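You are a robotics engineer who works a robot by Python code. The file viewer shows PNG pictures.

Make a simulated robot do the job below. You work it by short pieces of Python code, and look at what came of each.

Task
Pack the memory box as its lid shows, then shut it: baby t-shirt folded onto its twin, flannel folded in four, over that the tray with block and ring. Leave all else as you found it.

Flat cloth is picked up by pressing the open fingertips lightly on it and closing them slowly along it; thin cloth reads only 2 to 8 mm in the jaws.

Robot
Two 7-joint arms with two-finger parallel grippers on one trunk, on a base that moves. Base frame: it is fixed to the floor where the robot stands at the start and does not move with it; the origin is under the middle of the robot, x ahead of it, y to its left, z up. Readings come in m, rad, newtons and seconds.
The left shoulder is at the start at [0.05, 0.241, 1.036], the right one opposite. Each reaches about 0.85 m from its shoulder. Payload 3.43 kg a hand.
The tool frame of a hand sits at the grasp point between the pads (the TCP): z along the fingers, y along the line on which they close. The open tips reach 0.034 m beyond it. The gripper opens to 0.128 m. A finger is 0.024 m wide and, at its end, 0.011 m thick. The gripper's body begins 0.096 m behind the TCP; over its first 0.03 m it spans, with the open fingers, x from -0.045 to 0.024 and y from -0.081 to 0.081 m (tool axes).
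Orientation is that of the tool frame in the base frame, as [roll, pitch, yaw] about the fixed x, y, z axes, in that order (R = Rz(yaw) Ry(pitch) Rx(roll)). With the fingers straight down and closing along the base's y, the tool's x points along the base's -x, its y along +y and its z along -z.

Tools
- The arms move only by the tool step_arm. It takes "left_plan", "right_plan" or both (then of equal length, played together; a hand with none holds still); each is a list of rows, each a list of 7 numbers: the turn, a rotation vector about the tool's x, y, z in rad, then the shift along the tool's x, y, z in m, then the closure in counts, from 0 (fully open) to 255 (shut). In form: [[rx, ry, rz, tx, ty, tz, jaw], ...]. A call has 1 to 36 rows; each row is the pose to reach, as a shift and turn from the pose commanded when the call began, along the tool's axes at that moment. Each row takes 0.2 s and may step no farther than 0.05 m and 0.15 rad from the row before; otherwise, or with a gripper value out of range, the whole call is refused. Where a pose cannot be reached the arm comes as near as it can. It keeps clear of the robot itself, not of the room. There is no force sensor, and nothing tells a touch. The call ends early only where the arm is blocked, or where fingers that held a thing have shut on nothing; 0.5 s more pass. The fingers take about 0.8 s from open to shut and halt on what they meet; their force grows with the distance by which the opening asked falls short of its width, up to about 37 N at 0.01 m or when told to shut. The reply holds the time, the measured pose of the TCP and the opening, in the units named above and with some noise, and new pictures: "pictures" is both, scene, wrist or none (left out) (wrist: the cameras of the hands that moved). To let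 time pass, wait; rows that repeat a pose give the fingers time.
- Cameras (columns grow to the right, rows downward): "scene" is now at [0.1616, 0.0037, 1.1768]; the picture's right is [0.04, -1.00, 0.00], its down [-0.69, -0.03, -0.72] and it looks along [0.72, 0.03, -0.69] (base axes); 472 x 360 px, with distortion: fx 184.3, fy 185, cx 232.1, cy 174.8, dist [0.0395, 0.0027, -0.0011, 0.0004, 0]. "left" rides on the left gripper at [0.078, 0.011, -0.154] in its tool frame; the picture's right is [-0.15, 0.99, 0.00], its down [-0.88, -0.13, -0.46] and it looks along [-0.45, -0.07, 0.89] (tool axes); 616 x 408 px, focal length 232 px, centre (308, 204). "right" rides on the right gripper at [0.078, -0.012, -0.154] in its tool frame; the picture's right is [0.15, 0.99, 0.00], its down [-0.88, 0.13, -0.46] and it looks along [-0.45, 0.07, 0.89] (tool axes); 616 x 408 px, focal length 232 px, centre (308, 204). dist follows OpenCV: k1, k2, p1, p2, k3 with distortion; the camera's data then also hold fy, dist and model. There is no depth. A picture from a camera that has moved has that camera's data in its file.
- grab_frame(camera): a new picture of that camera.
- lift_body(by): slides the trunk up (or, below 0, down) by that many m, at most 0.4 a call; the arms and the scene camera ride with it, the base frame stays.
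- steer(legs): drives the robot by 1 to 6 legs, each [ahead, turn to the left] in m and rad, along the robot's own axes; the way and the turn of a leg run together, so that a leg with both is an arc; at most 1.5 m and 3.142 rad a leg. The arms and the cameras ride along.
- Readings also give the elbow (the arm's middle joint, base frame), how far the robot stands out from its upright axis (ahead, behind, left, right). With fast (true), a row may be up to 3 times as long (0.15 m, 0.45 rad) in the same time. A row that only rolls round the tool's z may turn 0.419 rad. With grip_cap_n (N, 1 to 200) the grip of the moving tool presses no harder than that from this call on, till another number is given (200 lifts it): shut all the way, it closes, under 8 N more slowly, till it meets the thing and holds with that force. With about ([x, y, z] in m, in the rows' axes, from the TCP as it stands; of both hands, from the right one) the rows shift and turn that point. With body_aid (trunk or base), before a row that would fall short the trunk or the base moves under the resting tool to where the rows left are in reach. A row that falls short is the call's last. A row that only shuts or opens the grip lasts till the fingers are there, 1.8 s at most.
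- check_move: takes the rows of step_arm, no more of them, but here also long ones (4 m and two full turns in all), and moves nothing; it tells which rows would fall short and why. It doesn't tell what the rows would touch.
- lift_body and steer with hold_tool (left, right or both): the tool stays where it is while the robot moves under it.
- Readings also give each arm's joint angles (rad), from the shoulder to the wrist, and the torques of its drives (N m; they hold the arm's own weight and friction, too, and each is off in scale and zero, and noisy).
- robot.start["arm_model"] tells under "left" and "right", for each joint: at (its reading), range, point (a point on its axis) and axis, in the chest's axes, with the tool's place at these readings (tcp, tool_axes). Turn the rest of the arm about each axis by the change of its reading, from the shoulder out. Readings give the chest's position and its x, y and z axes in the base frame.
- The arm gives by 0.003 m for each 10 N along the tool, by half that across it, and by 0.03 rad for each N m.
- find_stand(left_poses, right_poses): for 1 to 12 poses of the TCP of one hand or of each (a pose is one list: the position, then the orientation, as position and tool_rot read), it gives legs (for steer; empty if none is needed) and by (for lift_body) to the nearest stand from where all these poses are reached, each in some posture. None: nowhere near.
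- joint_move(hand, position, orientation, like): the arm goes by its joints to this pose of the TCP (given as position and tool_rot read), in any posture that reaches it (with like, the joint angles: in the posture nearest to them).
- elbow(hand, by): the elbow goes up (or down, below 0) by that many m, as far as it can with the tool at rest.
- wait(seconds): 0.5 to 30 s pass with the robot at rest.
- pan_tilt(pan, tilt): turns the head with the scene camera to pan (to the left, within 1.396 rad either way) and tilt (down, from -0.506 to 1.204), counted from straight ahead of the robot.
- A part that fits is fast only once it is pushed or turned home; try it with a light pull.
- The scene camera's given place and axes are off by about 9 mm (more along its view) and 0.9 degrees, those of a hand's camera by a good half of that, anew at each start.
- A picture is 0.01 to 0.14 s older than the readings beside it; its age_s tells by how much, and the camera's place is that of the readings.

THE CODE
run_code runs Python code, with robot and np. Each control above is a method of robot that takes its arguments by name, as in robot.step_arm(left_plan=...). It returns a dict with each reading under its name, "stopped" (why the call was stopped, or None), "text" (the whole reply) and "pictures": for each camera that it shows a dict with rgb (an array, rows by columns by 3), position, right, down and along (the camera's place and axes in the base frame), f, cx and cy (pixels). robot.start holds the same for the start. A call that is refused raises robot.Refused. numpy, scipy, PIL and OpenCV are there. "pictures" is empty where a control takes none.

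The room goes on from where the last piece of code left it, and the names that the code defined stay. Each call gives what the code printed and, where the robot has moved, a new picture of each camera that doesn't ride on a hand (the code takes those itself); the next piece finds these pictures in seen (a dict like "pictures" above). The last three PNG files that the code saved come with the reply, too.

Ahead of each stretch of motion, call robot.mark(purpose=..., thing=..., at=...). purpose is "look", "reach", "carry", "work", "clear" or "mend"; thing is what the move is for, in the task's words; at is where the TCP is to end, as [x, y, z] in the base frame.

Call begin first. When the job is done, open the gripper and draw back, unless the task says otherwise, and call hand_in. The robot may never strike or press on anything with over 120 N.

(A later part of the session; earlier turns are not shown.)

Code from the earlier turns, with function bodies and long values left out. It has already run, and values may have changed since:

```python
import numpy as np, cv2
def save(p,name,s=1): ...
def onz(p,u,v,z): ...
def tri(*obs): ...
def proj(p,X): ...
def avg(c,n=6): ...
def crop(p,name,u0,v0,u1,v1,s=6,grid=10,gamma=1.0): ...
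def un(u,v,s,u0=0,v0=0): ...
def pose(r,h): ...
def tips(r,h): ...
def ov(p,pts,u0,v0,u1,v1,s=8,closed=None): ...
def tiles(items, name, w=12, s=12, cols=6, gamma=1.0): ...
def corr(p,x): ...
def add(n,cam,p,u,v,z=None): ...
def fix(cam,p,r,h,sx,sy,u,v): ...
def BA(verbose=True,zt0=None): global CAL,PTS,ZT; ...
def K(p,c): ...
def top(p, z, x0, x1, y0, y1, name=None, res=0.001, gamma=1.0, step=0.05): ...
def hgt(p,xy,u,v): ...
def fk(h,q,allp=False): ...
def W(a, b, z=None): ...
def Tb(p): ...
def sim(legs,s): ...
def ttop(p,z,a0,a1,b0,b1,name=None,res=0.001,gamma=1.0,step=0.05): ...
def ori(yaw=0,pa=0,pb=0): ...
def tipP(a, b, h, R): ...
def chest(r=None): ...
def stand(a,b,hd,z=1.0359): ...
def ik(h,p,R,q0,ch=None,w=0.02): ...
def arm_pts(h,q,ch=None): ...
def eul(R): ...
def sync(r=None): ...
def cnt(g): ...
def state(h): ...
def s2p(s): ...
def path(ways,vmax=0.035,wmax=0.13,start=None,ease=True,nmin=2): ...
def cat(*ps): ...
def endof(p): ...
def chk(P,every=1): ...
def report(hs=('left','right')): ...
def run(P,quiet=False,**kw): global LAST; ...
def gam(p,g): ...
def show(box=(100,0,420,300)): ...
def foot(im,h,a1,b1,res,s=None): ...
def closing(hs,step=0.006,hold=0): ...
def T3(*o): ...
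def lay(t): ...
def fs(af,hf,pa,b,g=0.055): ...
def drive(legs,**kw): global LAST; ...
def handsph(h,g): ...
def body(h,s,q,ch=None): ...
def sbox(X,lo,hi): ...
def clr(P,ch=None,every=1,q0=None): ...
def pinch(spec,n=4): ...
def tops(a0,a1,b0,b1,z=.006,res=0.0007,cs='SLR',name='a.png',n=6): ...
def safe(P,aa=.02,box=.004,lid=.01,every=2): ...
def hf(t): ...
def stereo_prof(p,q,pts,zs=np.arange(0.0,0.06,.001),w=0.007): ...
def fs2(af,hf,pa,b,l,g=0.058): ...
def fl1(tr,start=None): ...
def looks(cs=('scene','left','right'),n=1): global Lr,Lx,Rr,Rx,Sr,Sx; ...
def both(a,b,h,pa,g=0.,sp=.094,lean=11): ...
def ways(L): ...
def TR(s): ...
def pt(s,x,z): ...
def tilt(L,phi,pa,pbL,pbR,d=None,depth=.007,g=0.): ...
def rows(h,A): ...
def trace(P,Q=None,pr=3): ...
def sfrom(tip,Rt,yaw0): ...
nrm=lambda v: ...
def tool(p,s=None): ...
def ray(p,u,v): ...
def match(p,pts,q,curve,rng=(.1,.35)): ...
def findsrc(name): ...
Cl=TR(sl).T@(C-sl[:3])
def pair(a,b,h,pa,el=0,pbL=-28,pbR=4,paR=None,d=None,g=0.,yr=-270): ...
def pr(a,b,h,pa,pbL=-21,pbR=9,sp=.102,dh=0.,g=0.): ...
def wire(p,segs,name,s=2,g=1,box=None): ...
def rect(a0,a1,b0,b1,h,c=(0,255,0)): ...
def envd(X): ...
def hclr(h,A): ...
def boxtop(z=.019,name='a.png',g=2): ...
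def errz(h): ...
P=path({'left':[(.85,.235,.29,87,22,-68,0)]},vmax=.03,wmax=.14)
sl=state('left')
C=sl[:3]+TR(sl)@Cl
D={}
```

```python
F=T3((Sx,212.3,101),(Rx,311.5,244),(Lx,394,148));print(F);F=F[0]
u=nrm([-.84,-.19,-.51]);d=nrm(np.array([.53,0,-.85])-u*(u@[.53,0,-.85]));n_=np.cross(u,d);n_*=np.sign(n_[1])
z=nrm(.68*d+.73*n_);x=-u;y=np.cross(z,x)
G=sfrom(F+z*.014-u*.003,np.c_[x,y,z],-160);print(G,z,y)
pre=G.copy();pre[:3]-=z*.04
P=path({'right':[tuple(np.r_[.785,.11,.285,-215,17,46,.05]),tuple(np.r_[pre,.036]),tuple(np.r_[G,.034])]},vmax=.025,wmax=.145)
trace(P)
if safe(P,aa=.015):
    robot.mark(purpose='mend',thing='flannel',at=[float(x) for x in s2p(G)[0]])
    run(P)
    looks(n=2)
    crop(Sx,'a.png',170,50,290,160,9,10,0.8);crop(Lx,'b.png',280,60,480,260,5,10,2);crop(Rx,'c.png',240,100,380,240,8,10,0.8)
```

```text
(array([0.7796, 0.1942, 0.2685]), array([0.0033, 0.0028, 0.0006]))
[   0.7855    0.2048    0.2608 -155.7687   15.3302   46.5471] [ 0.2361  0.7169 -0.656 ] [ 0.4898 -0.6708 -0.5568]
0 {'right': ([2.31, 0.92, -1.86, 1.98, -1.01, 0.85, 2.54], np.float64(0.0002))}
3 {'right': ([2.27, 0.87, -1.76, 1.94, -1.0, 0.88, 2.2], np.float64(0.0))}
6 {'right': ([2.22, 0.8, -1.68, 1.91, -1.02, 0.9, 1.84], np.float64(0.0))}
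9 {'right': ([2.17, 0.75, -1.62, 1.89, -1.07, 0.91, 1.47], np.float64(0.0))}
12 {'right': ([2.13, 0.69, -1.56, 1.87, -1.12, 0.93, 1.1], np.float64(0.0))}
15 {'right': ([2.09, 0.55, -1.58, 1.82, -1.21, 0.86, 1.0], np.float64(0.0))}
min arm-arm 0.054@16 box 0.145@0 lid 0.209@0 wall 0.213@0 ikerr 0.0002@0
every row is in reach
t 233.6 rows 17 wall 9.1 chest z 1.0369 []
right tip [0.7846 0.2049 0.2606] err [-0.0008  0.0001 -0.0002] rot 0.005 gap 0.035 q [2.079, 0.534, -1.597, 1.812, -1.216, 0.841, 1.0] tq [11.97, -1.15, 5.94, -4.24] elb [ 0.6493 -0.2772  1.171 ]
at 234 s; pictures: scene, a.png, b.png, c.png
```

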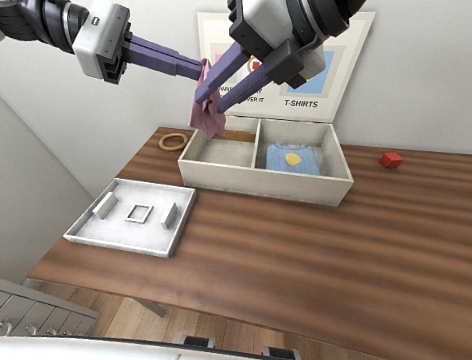

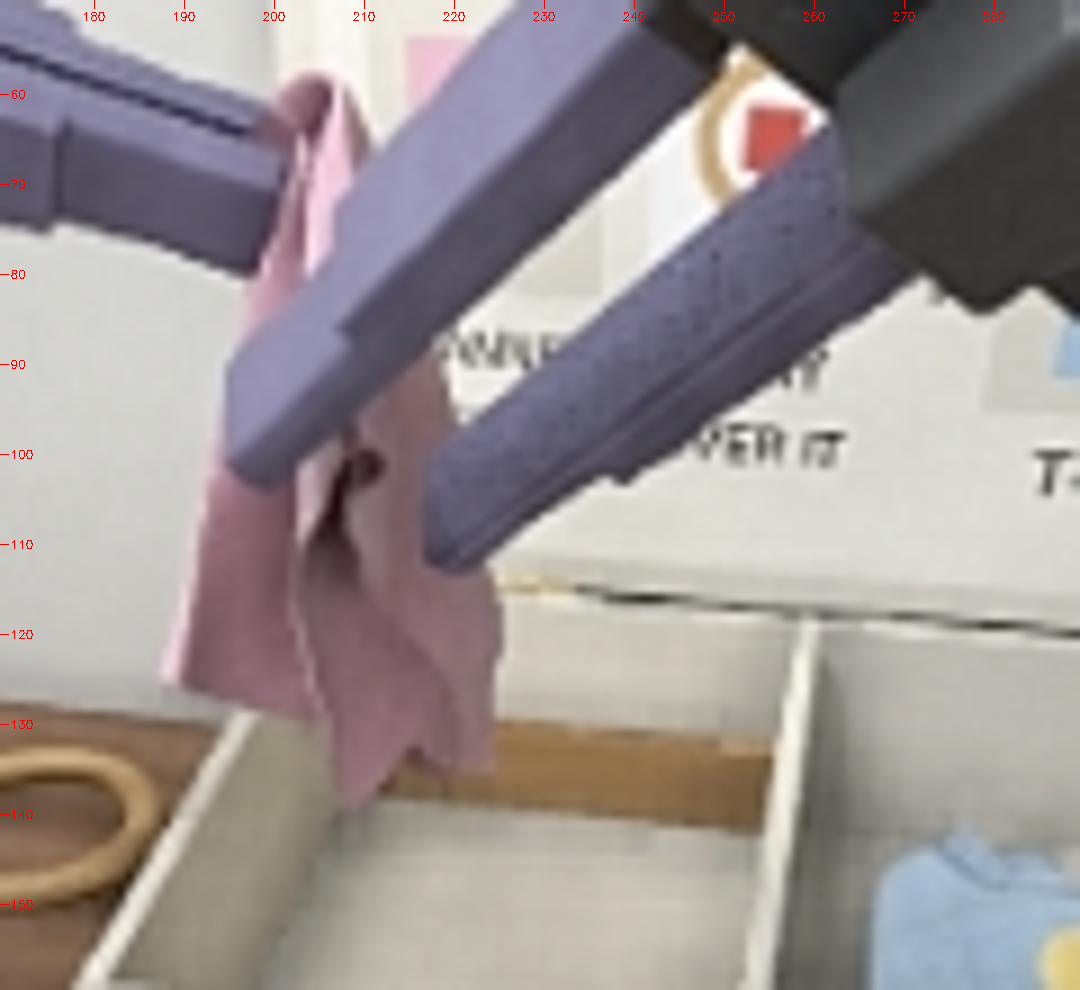

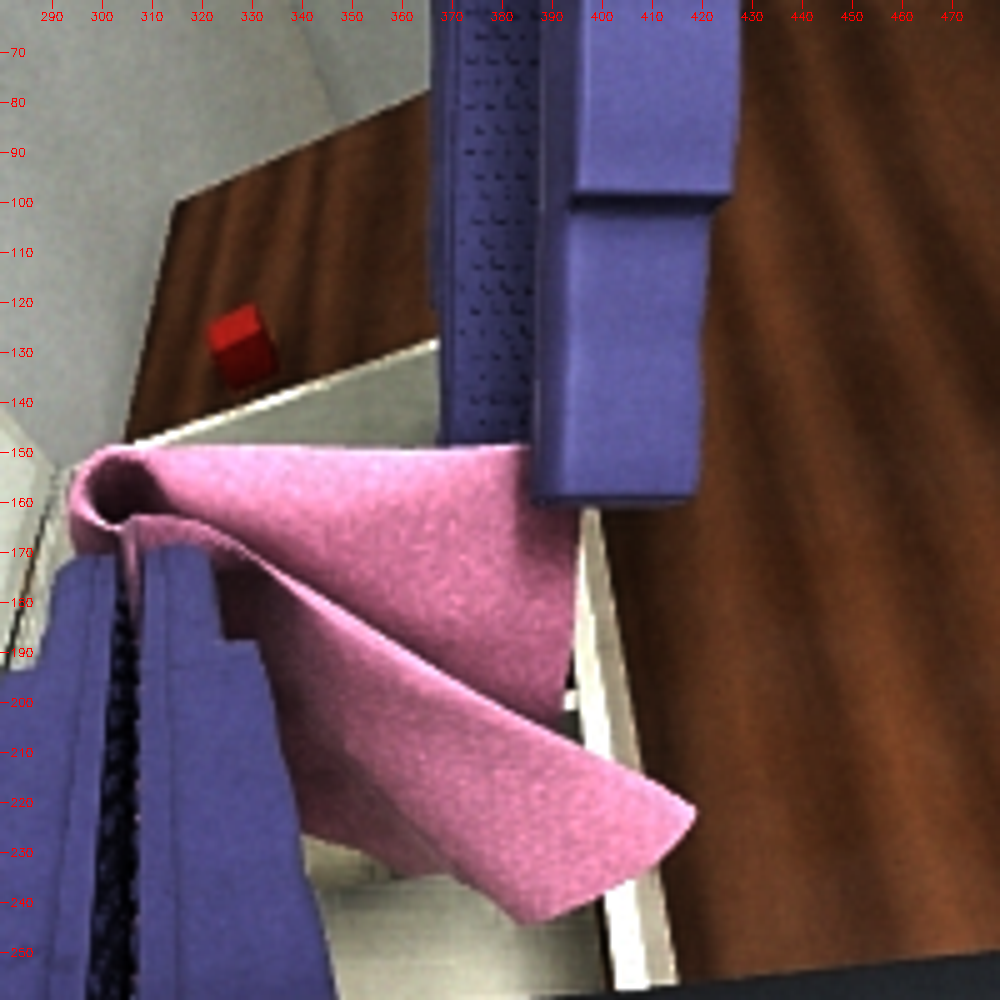

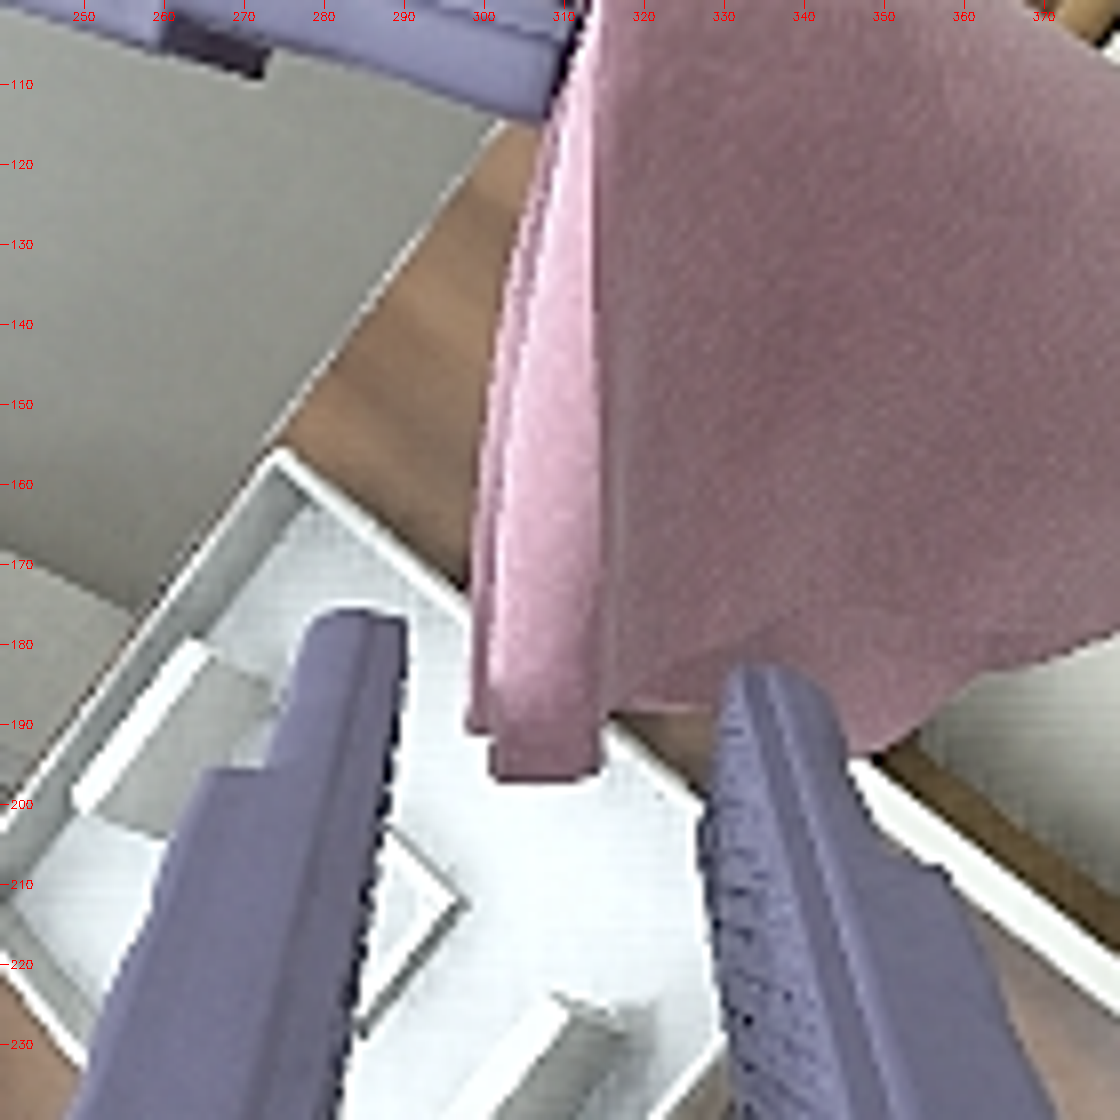

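```python
G2=G.copy();G2[:3]+=z*.004-u*.003
run({'right':np.array([np.r_[G2,.024],np.r_[G2,.013],np.r_[G2,0]])})
looks(n=1)
crop(Sx,'a.png',170,50,290,160,9,10,0.8);crop(Lx,'b.png',280,60,480,260,5,10,2);crop(Rx,'c.png',240,100,380,240,8,10,0.8)
```

```text
t 239.5 rows 3 wall 11.9 chest z 1.0369 []
right tip [0.7884 0.2084 0.2598] err [-0.0004  0.0002  0.0001] rot 0.005 gap 0.008 q [2.072, 0.522, -1.597, 1.794, -1.218, 0.841, 0.993] tq [12.4, -0.29, 6.14, -4.02] elb [ 0.652  -0.2739  1.17  ]
at 240 s; pictures: scene, a.png, b.png, c.png
```

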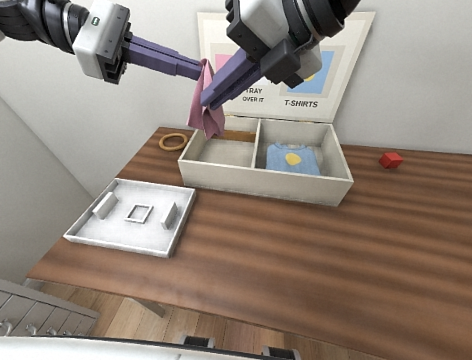

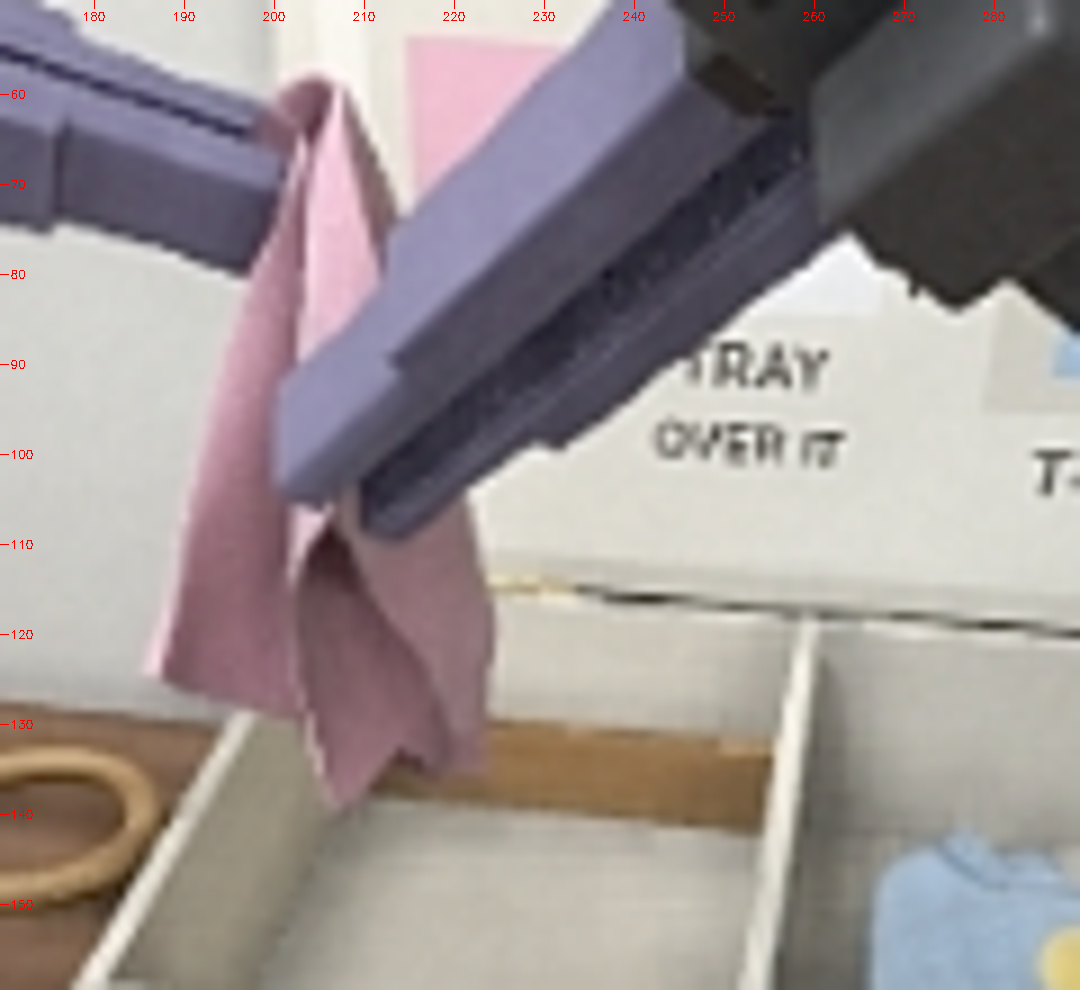

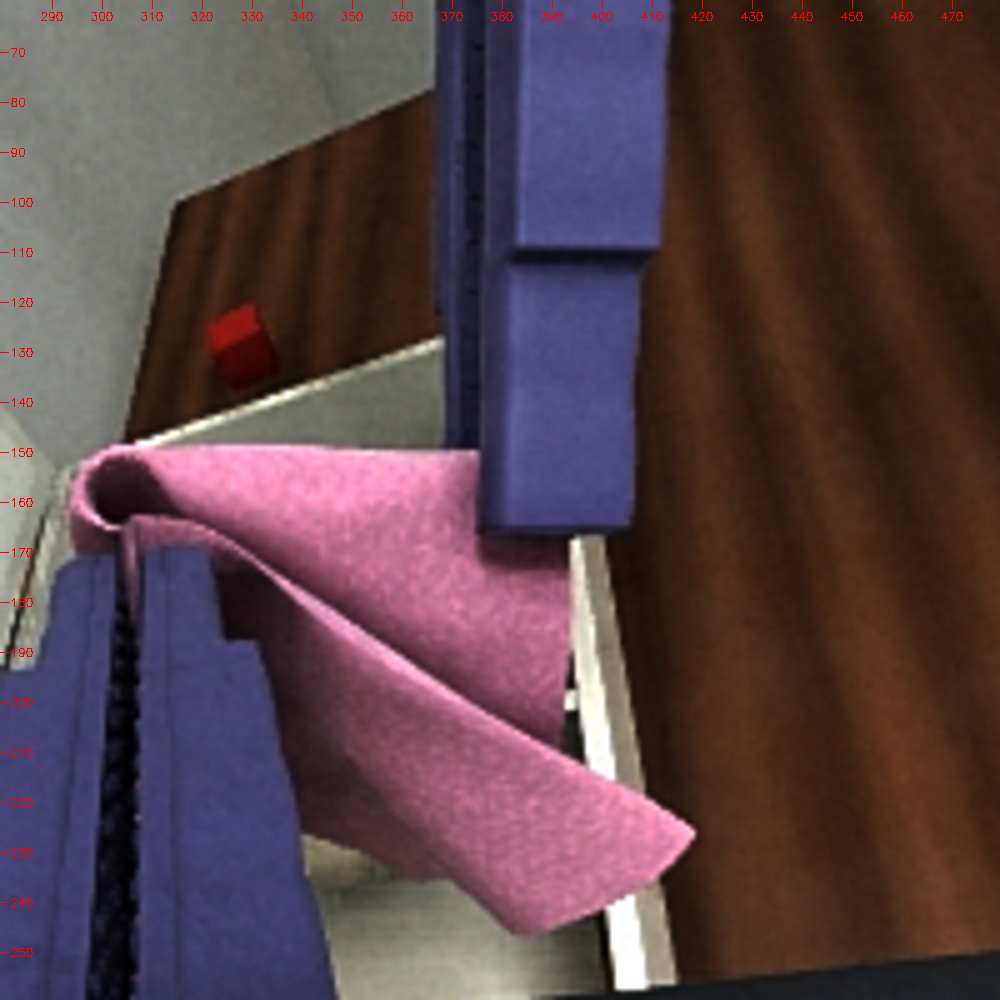

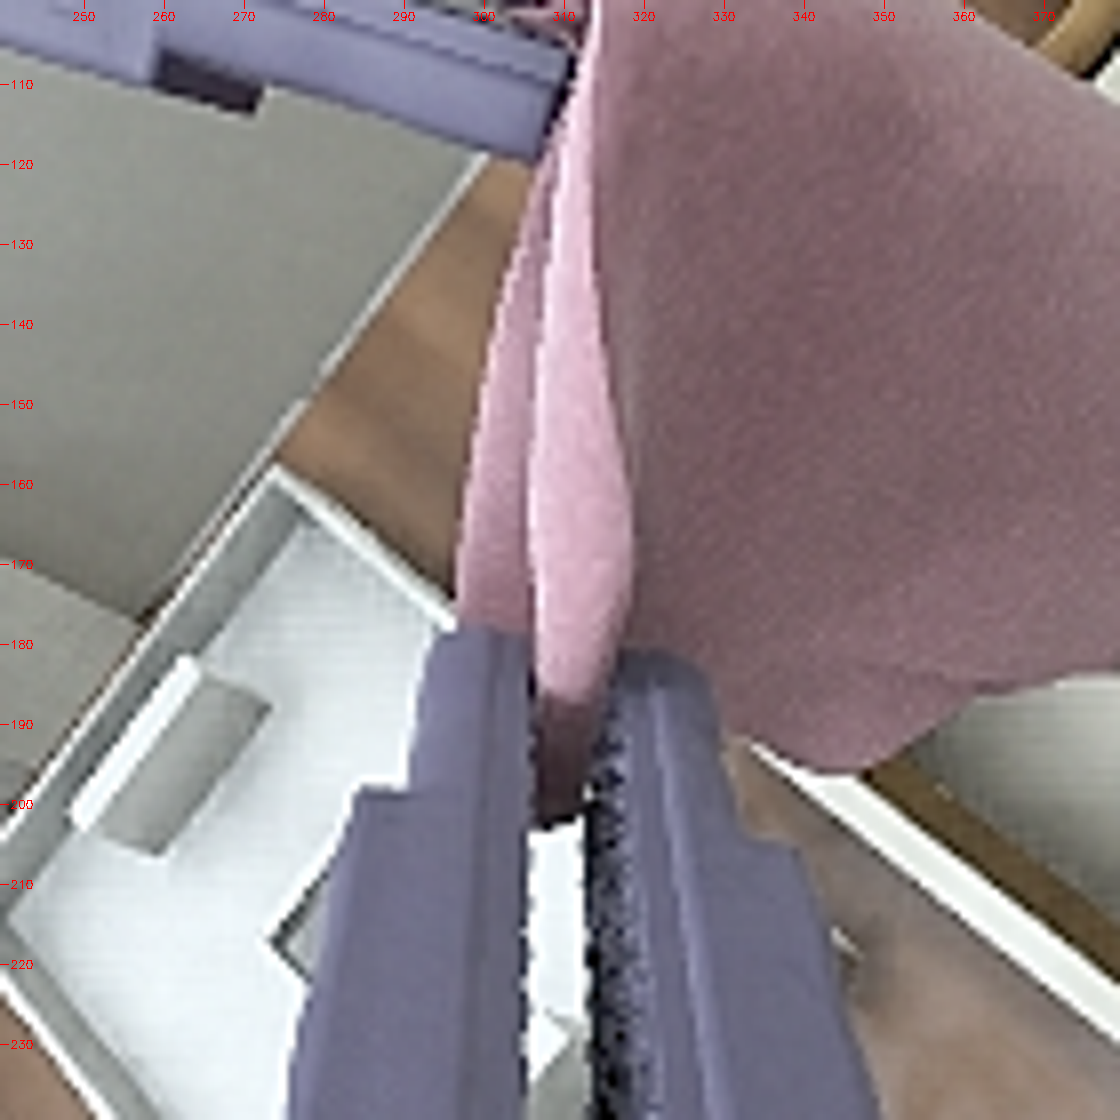

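```python
P=path({'left':[(.81,.21,.295,88,15,-67,0),(.745,.15,.285,90,6,-66,0),(.69,.085,.262,90,0,-66,0)],
        'right':[(.765,.152,.285,-138,11,38,0),(.715,.08,.31,-112,5,26,0),(.68,.02,.335,-90,0,15,0)]},vmax=.03,wmax=.13)
dd=[np.linalg.norm(pt(r,0,-.012)-(l[:3]+TR(l)@Cl)) for l,r in zip(P['left'],P['right'])];print(np.round(dd,3))
trace(P)
if safe(P,aa=.015):
    robot.mark(purpose='mend',thing='flannel',at=[float(x) for x in s2p(P['right'][-1])[0]])
    run(P)
    show((140,20,420,320))
```

```text
[0.078 0.077 0.078 0.079 0.08  0.08  0.08  0.08  0.082 0.086 0.09  0.093]
0 {'left': ([1.82, 1.04, -1.53, 1.58, 2.65, -0.97, 1.81], np.float64(0.0001)), 'right': ([2.08, 0.53, -1.58, 1.79, -1.19, 0.89, 0.94], np.float64(0.0))}
3 {'left': ([1.88, 1.04, -1.55, 1.67, 2.65, -1.0, 1.96], np.float64(0.0)), 'right': ([2.14, 0.58, -1.49, 1.74, -1.05, 1.19, 0.57], np.float64(0.0))}
6 {'left': ([1.93, 1.02, -1.58, 1.82, 2.66, -0.95, 2.13], np.float64(0.0)), 'right': ([2.2, 0.6, -1.42, 1.71, -0.95, 1.46, 0.25], np.float64(0.0))}
9 {'left': ([1.94, 0.97, -1.61, 1.98, 2.65, -0.83, 2.25], np.float64(0.0)), 'right': ([2.24, 0.59, -1.35, 1.64, -0.86, 1.74, -0.06], np.float64(0.0))}
min arm-arm 0.051@0 box 0.160@0 lid 0.211@0 wall 0.216@0 ikerr 0.0002@4
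every row is in reach
t 242.4 rows 12 wall 10.1 chest z 1.0366 []
left tip [0.6888 0.0835 0.2631] err [-0.0013 -0.0015  0.001 ] rot 0.006 gap 0.0025 q [1.855, 0.941, -1.518, 2.049, 2.557, -0.773, 2.37] tq [8.63, -0.42, 4.3, -1.78] elb [0.5253 0.5774 1.093 ]
right tip [0.6797 0.0205 0.3335] err [-0.0004  0.0004 -0.0015] rot 0.002 gap 0.0025 q [2.248, 0.583, -1.321, 1.606, -0.84, 1.845, -0.175] tq [12.05, -0.37, 5.28, -4.52] elb [ 0.6159 -0.2939  1.209 ]
at 242 s; pictures: scene, a.png, b.png, c.png
```

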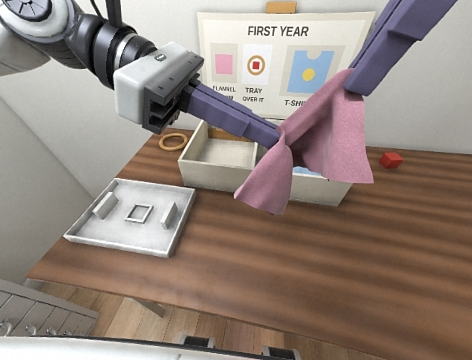

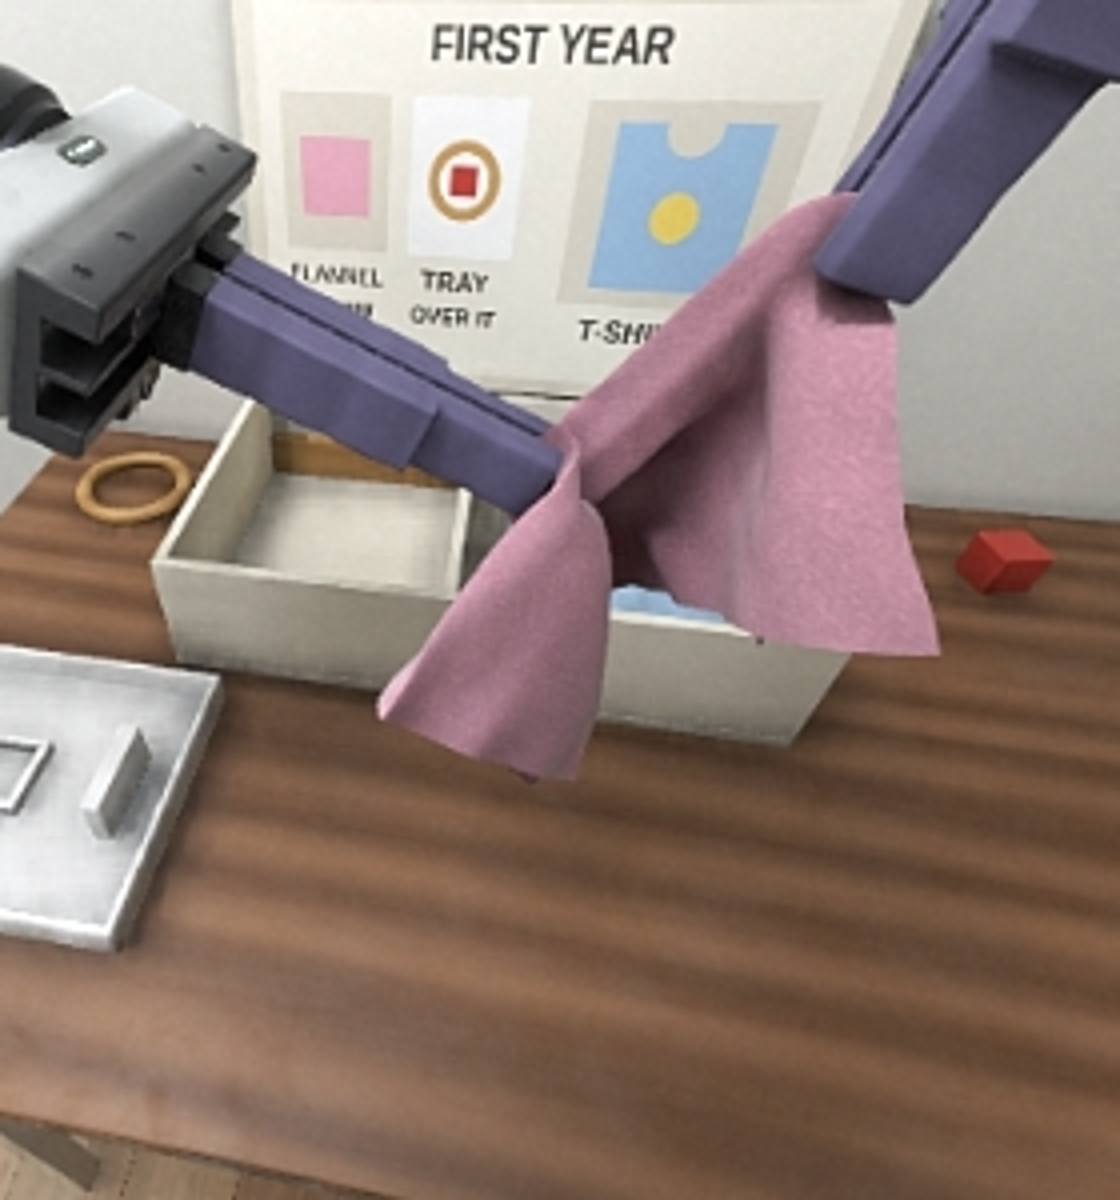

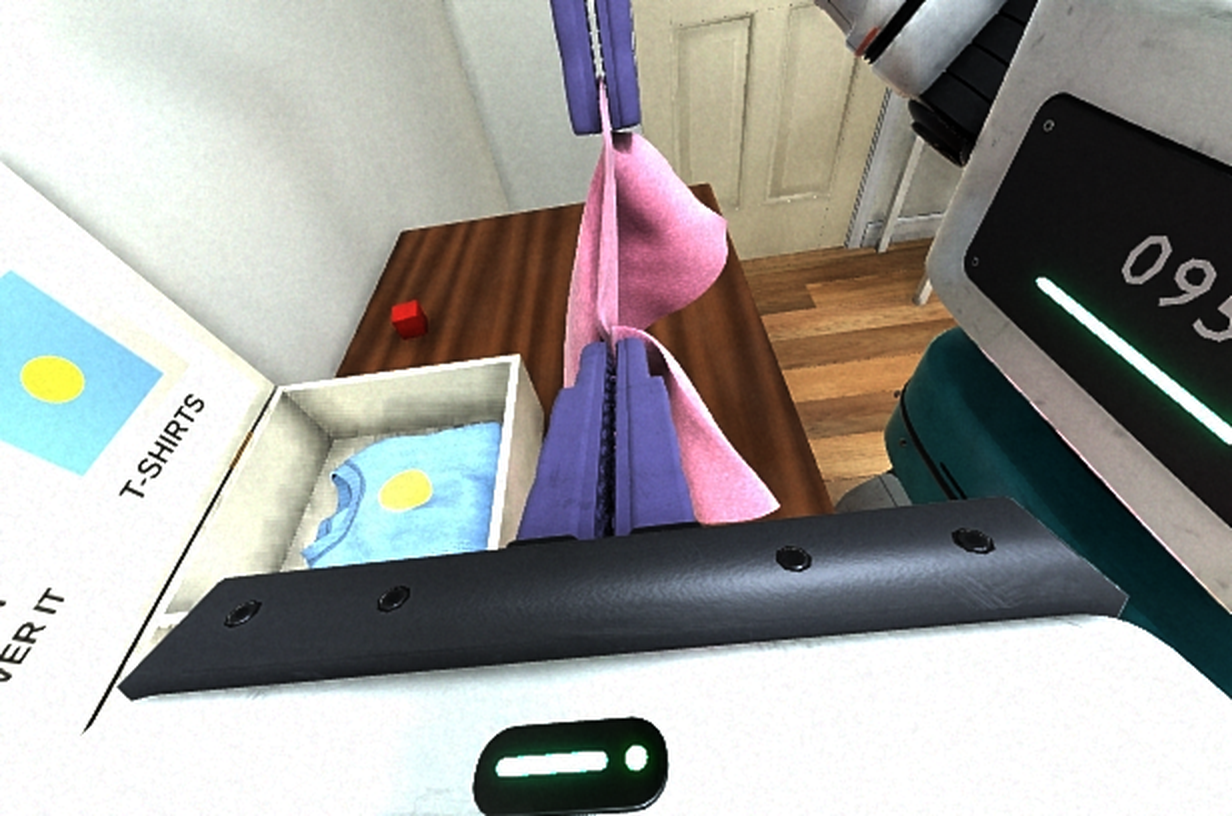

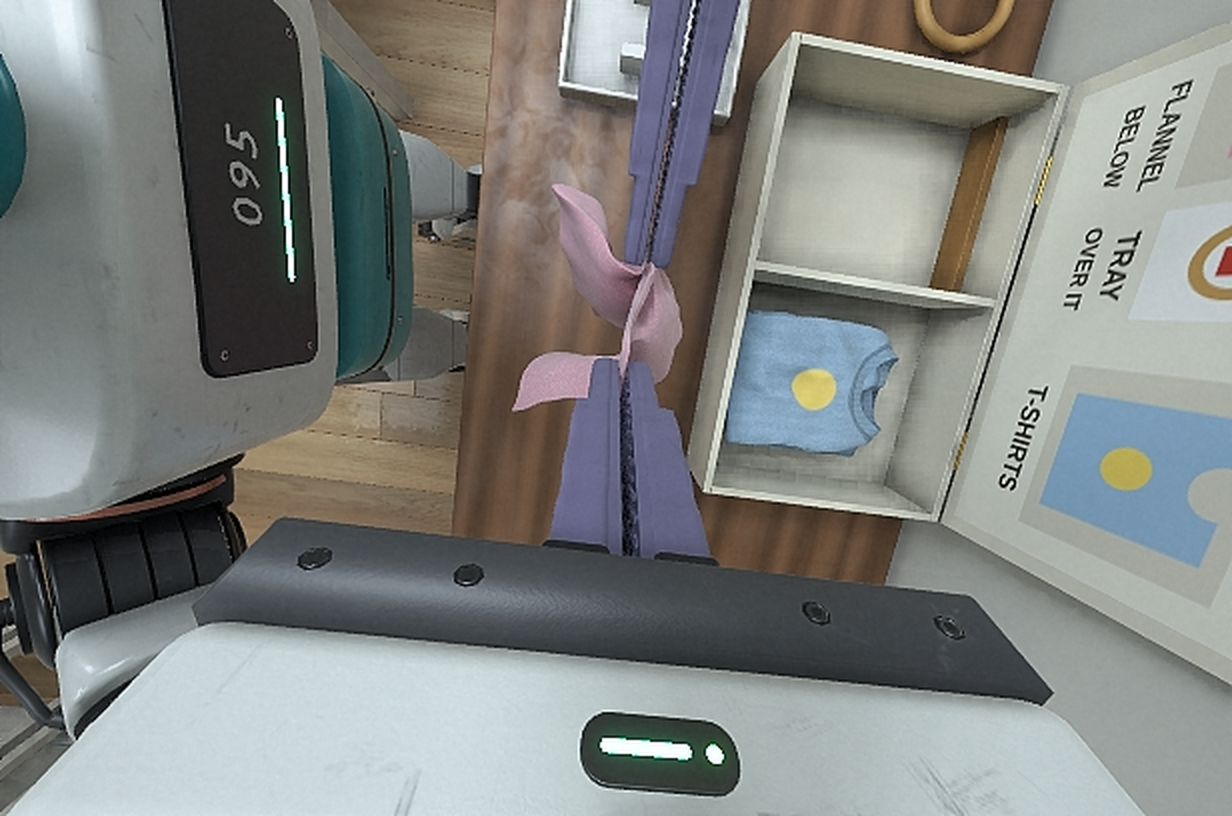

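```python
s0=np.r_[state('left'),.025]
P=cat({'left':s0[None]},path({'left':[(.69,.125,.275,90,0,-66,.035),(.685,.17,.24,90,0,-65,.05),(.68,.17,.18,90,0,-63,.055)]},vmax=.03,start={'left':s0}))
if safe(P,aa=.015):
    robot.mark(purpose='mend',thing='flannel',at=[float(x) for x in s2p(P['left'][-1])[0]])
    run(P)
    show((140,20,420,320))
```

```text
min arm-arm 0.084@0 box 0.111@8 lid 0.304@8 wall 0.327@2 ikerr 0.0001@4
every row is in reach
t 247.2 rows 9 wall 6.9 chest z 1.0361 []
left tip [0.6802 0.1697 0.18  ] err [ 0.0002 -0.0003  0.0001] rot 0.003 gap 0.0536 q [1.693, 1.199, -1.555, 2.096, 2.546, -0.92, 2.115] tq [8.11, -1.31, 6.15, -0.62] elb [0.462  0.6149 1.052 ]
at 247 s; pictures: scene, a.png, b.png, c.png
```

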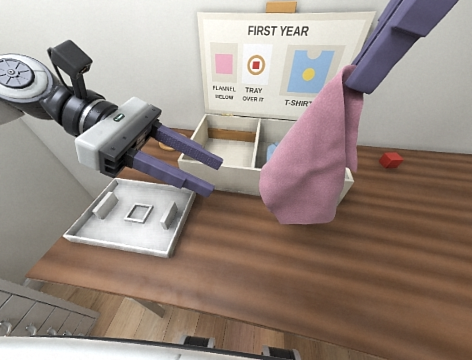

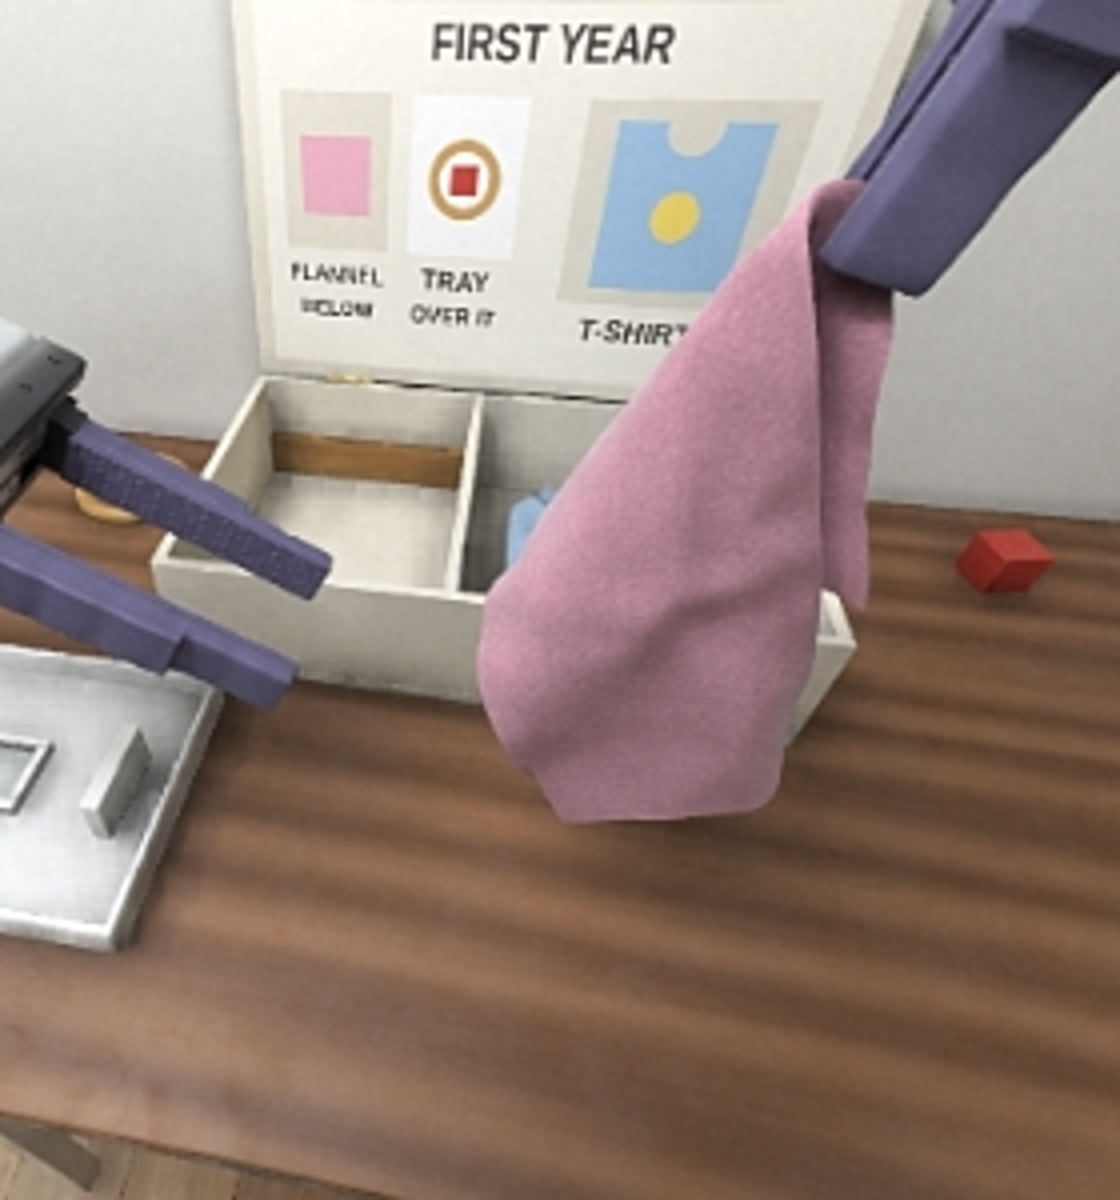

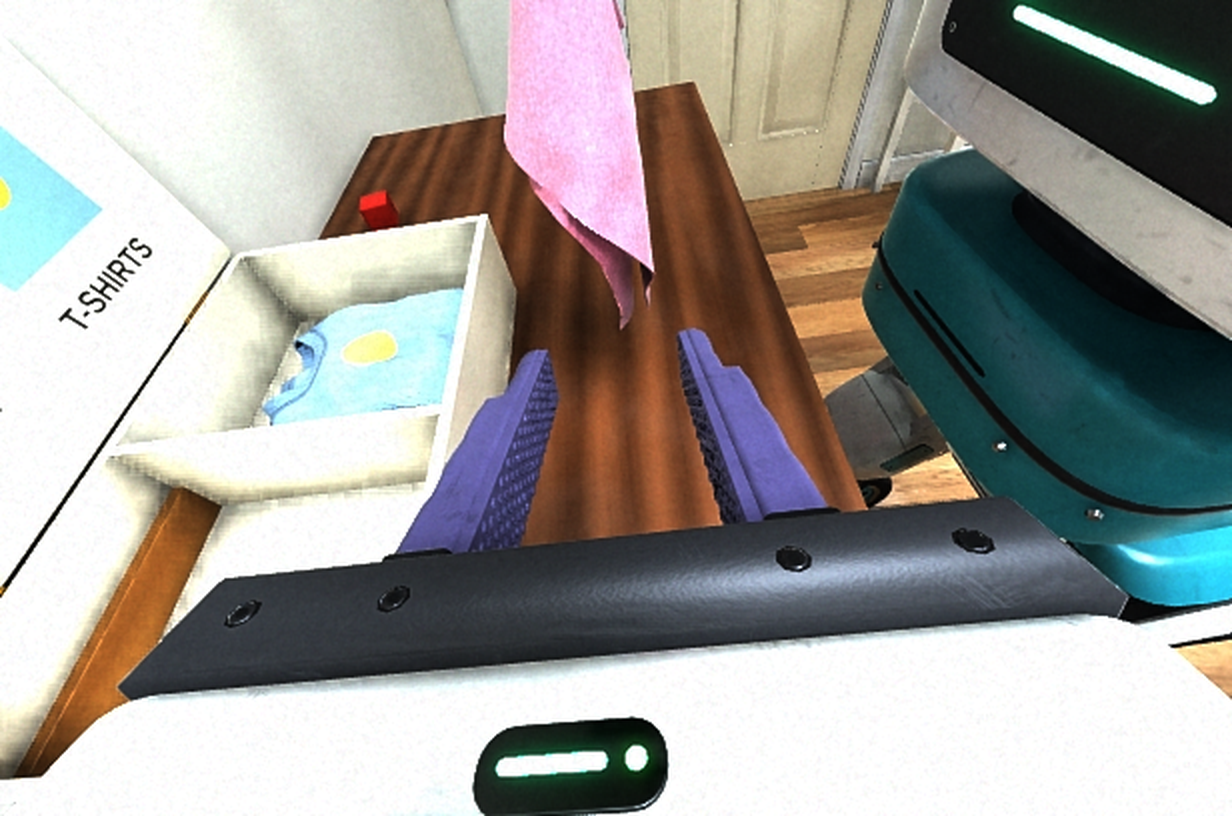

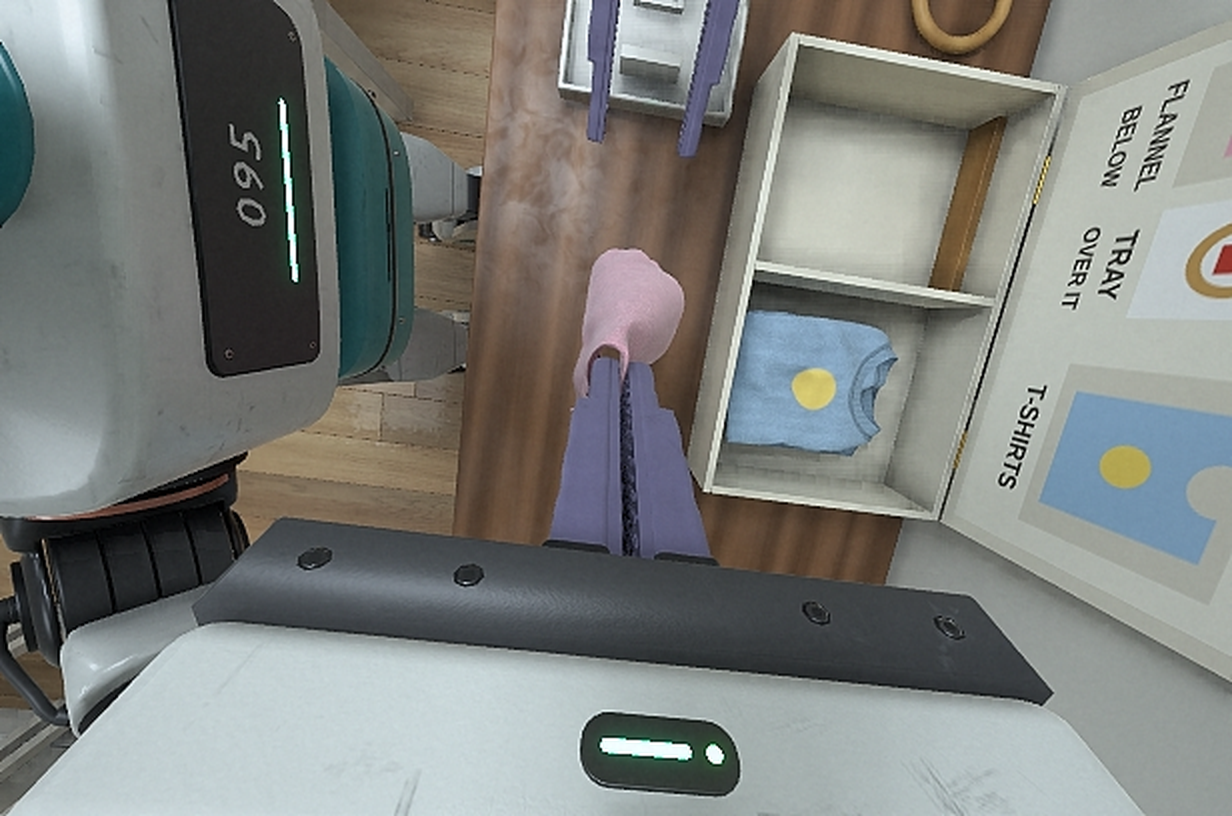

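```python
Sr17,Lr17,Rr17=Sr,Lr,Rr
looks(n=3)
crop(Sx,'a.png',250,55,375,240,7,10,0.7);crop(Lx,'b.png',240,0,345,175,7,10,3);crop(Rx,'c.png',275,115,350,210,12,10,0.7)
sr=state('right');Fp=pt(sr,0,-.012)
for su in[(281,225),(332,221),(336,212),(262,170),(356,171)]:
    for lu in[(326,135),(311,164),(324,152),(253,75)]:
        t,e=T3((Sx,*su),(Lx,*lu))
        if e.max()<.006: print(su,lu,t,e,'dF %.3f'%np.linalg.norm(t-Fp),proj(Rx,W(t[0],t[1],t[2]+ZT)[None]))
```

```text
(281, 225) (311, 164) [0.6788 0.0387 0.0704] [0.0042 0.0042] dF 0.277 [[304.9881 162.6427]]
(281, 225) (324, 152) [0.6588 0.0454 0.0993] [0.0019 0.0019] dF 0.250 [[295.3196 157.8758]]
(356, 171) (253, 75) [ 0.7524 -0.0752  0.1664] [0.0008 0.0008] dF 0.215 [[339.9454 237.2889]]
at 249 s; pictures: a.png, b.png, c.png
```

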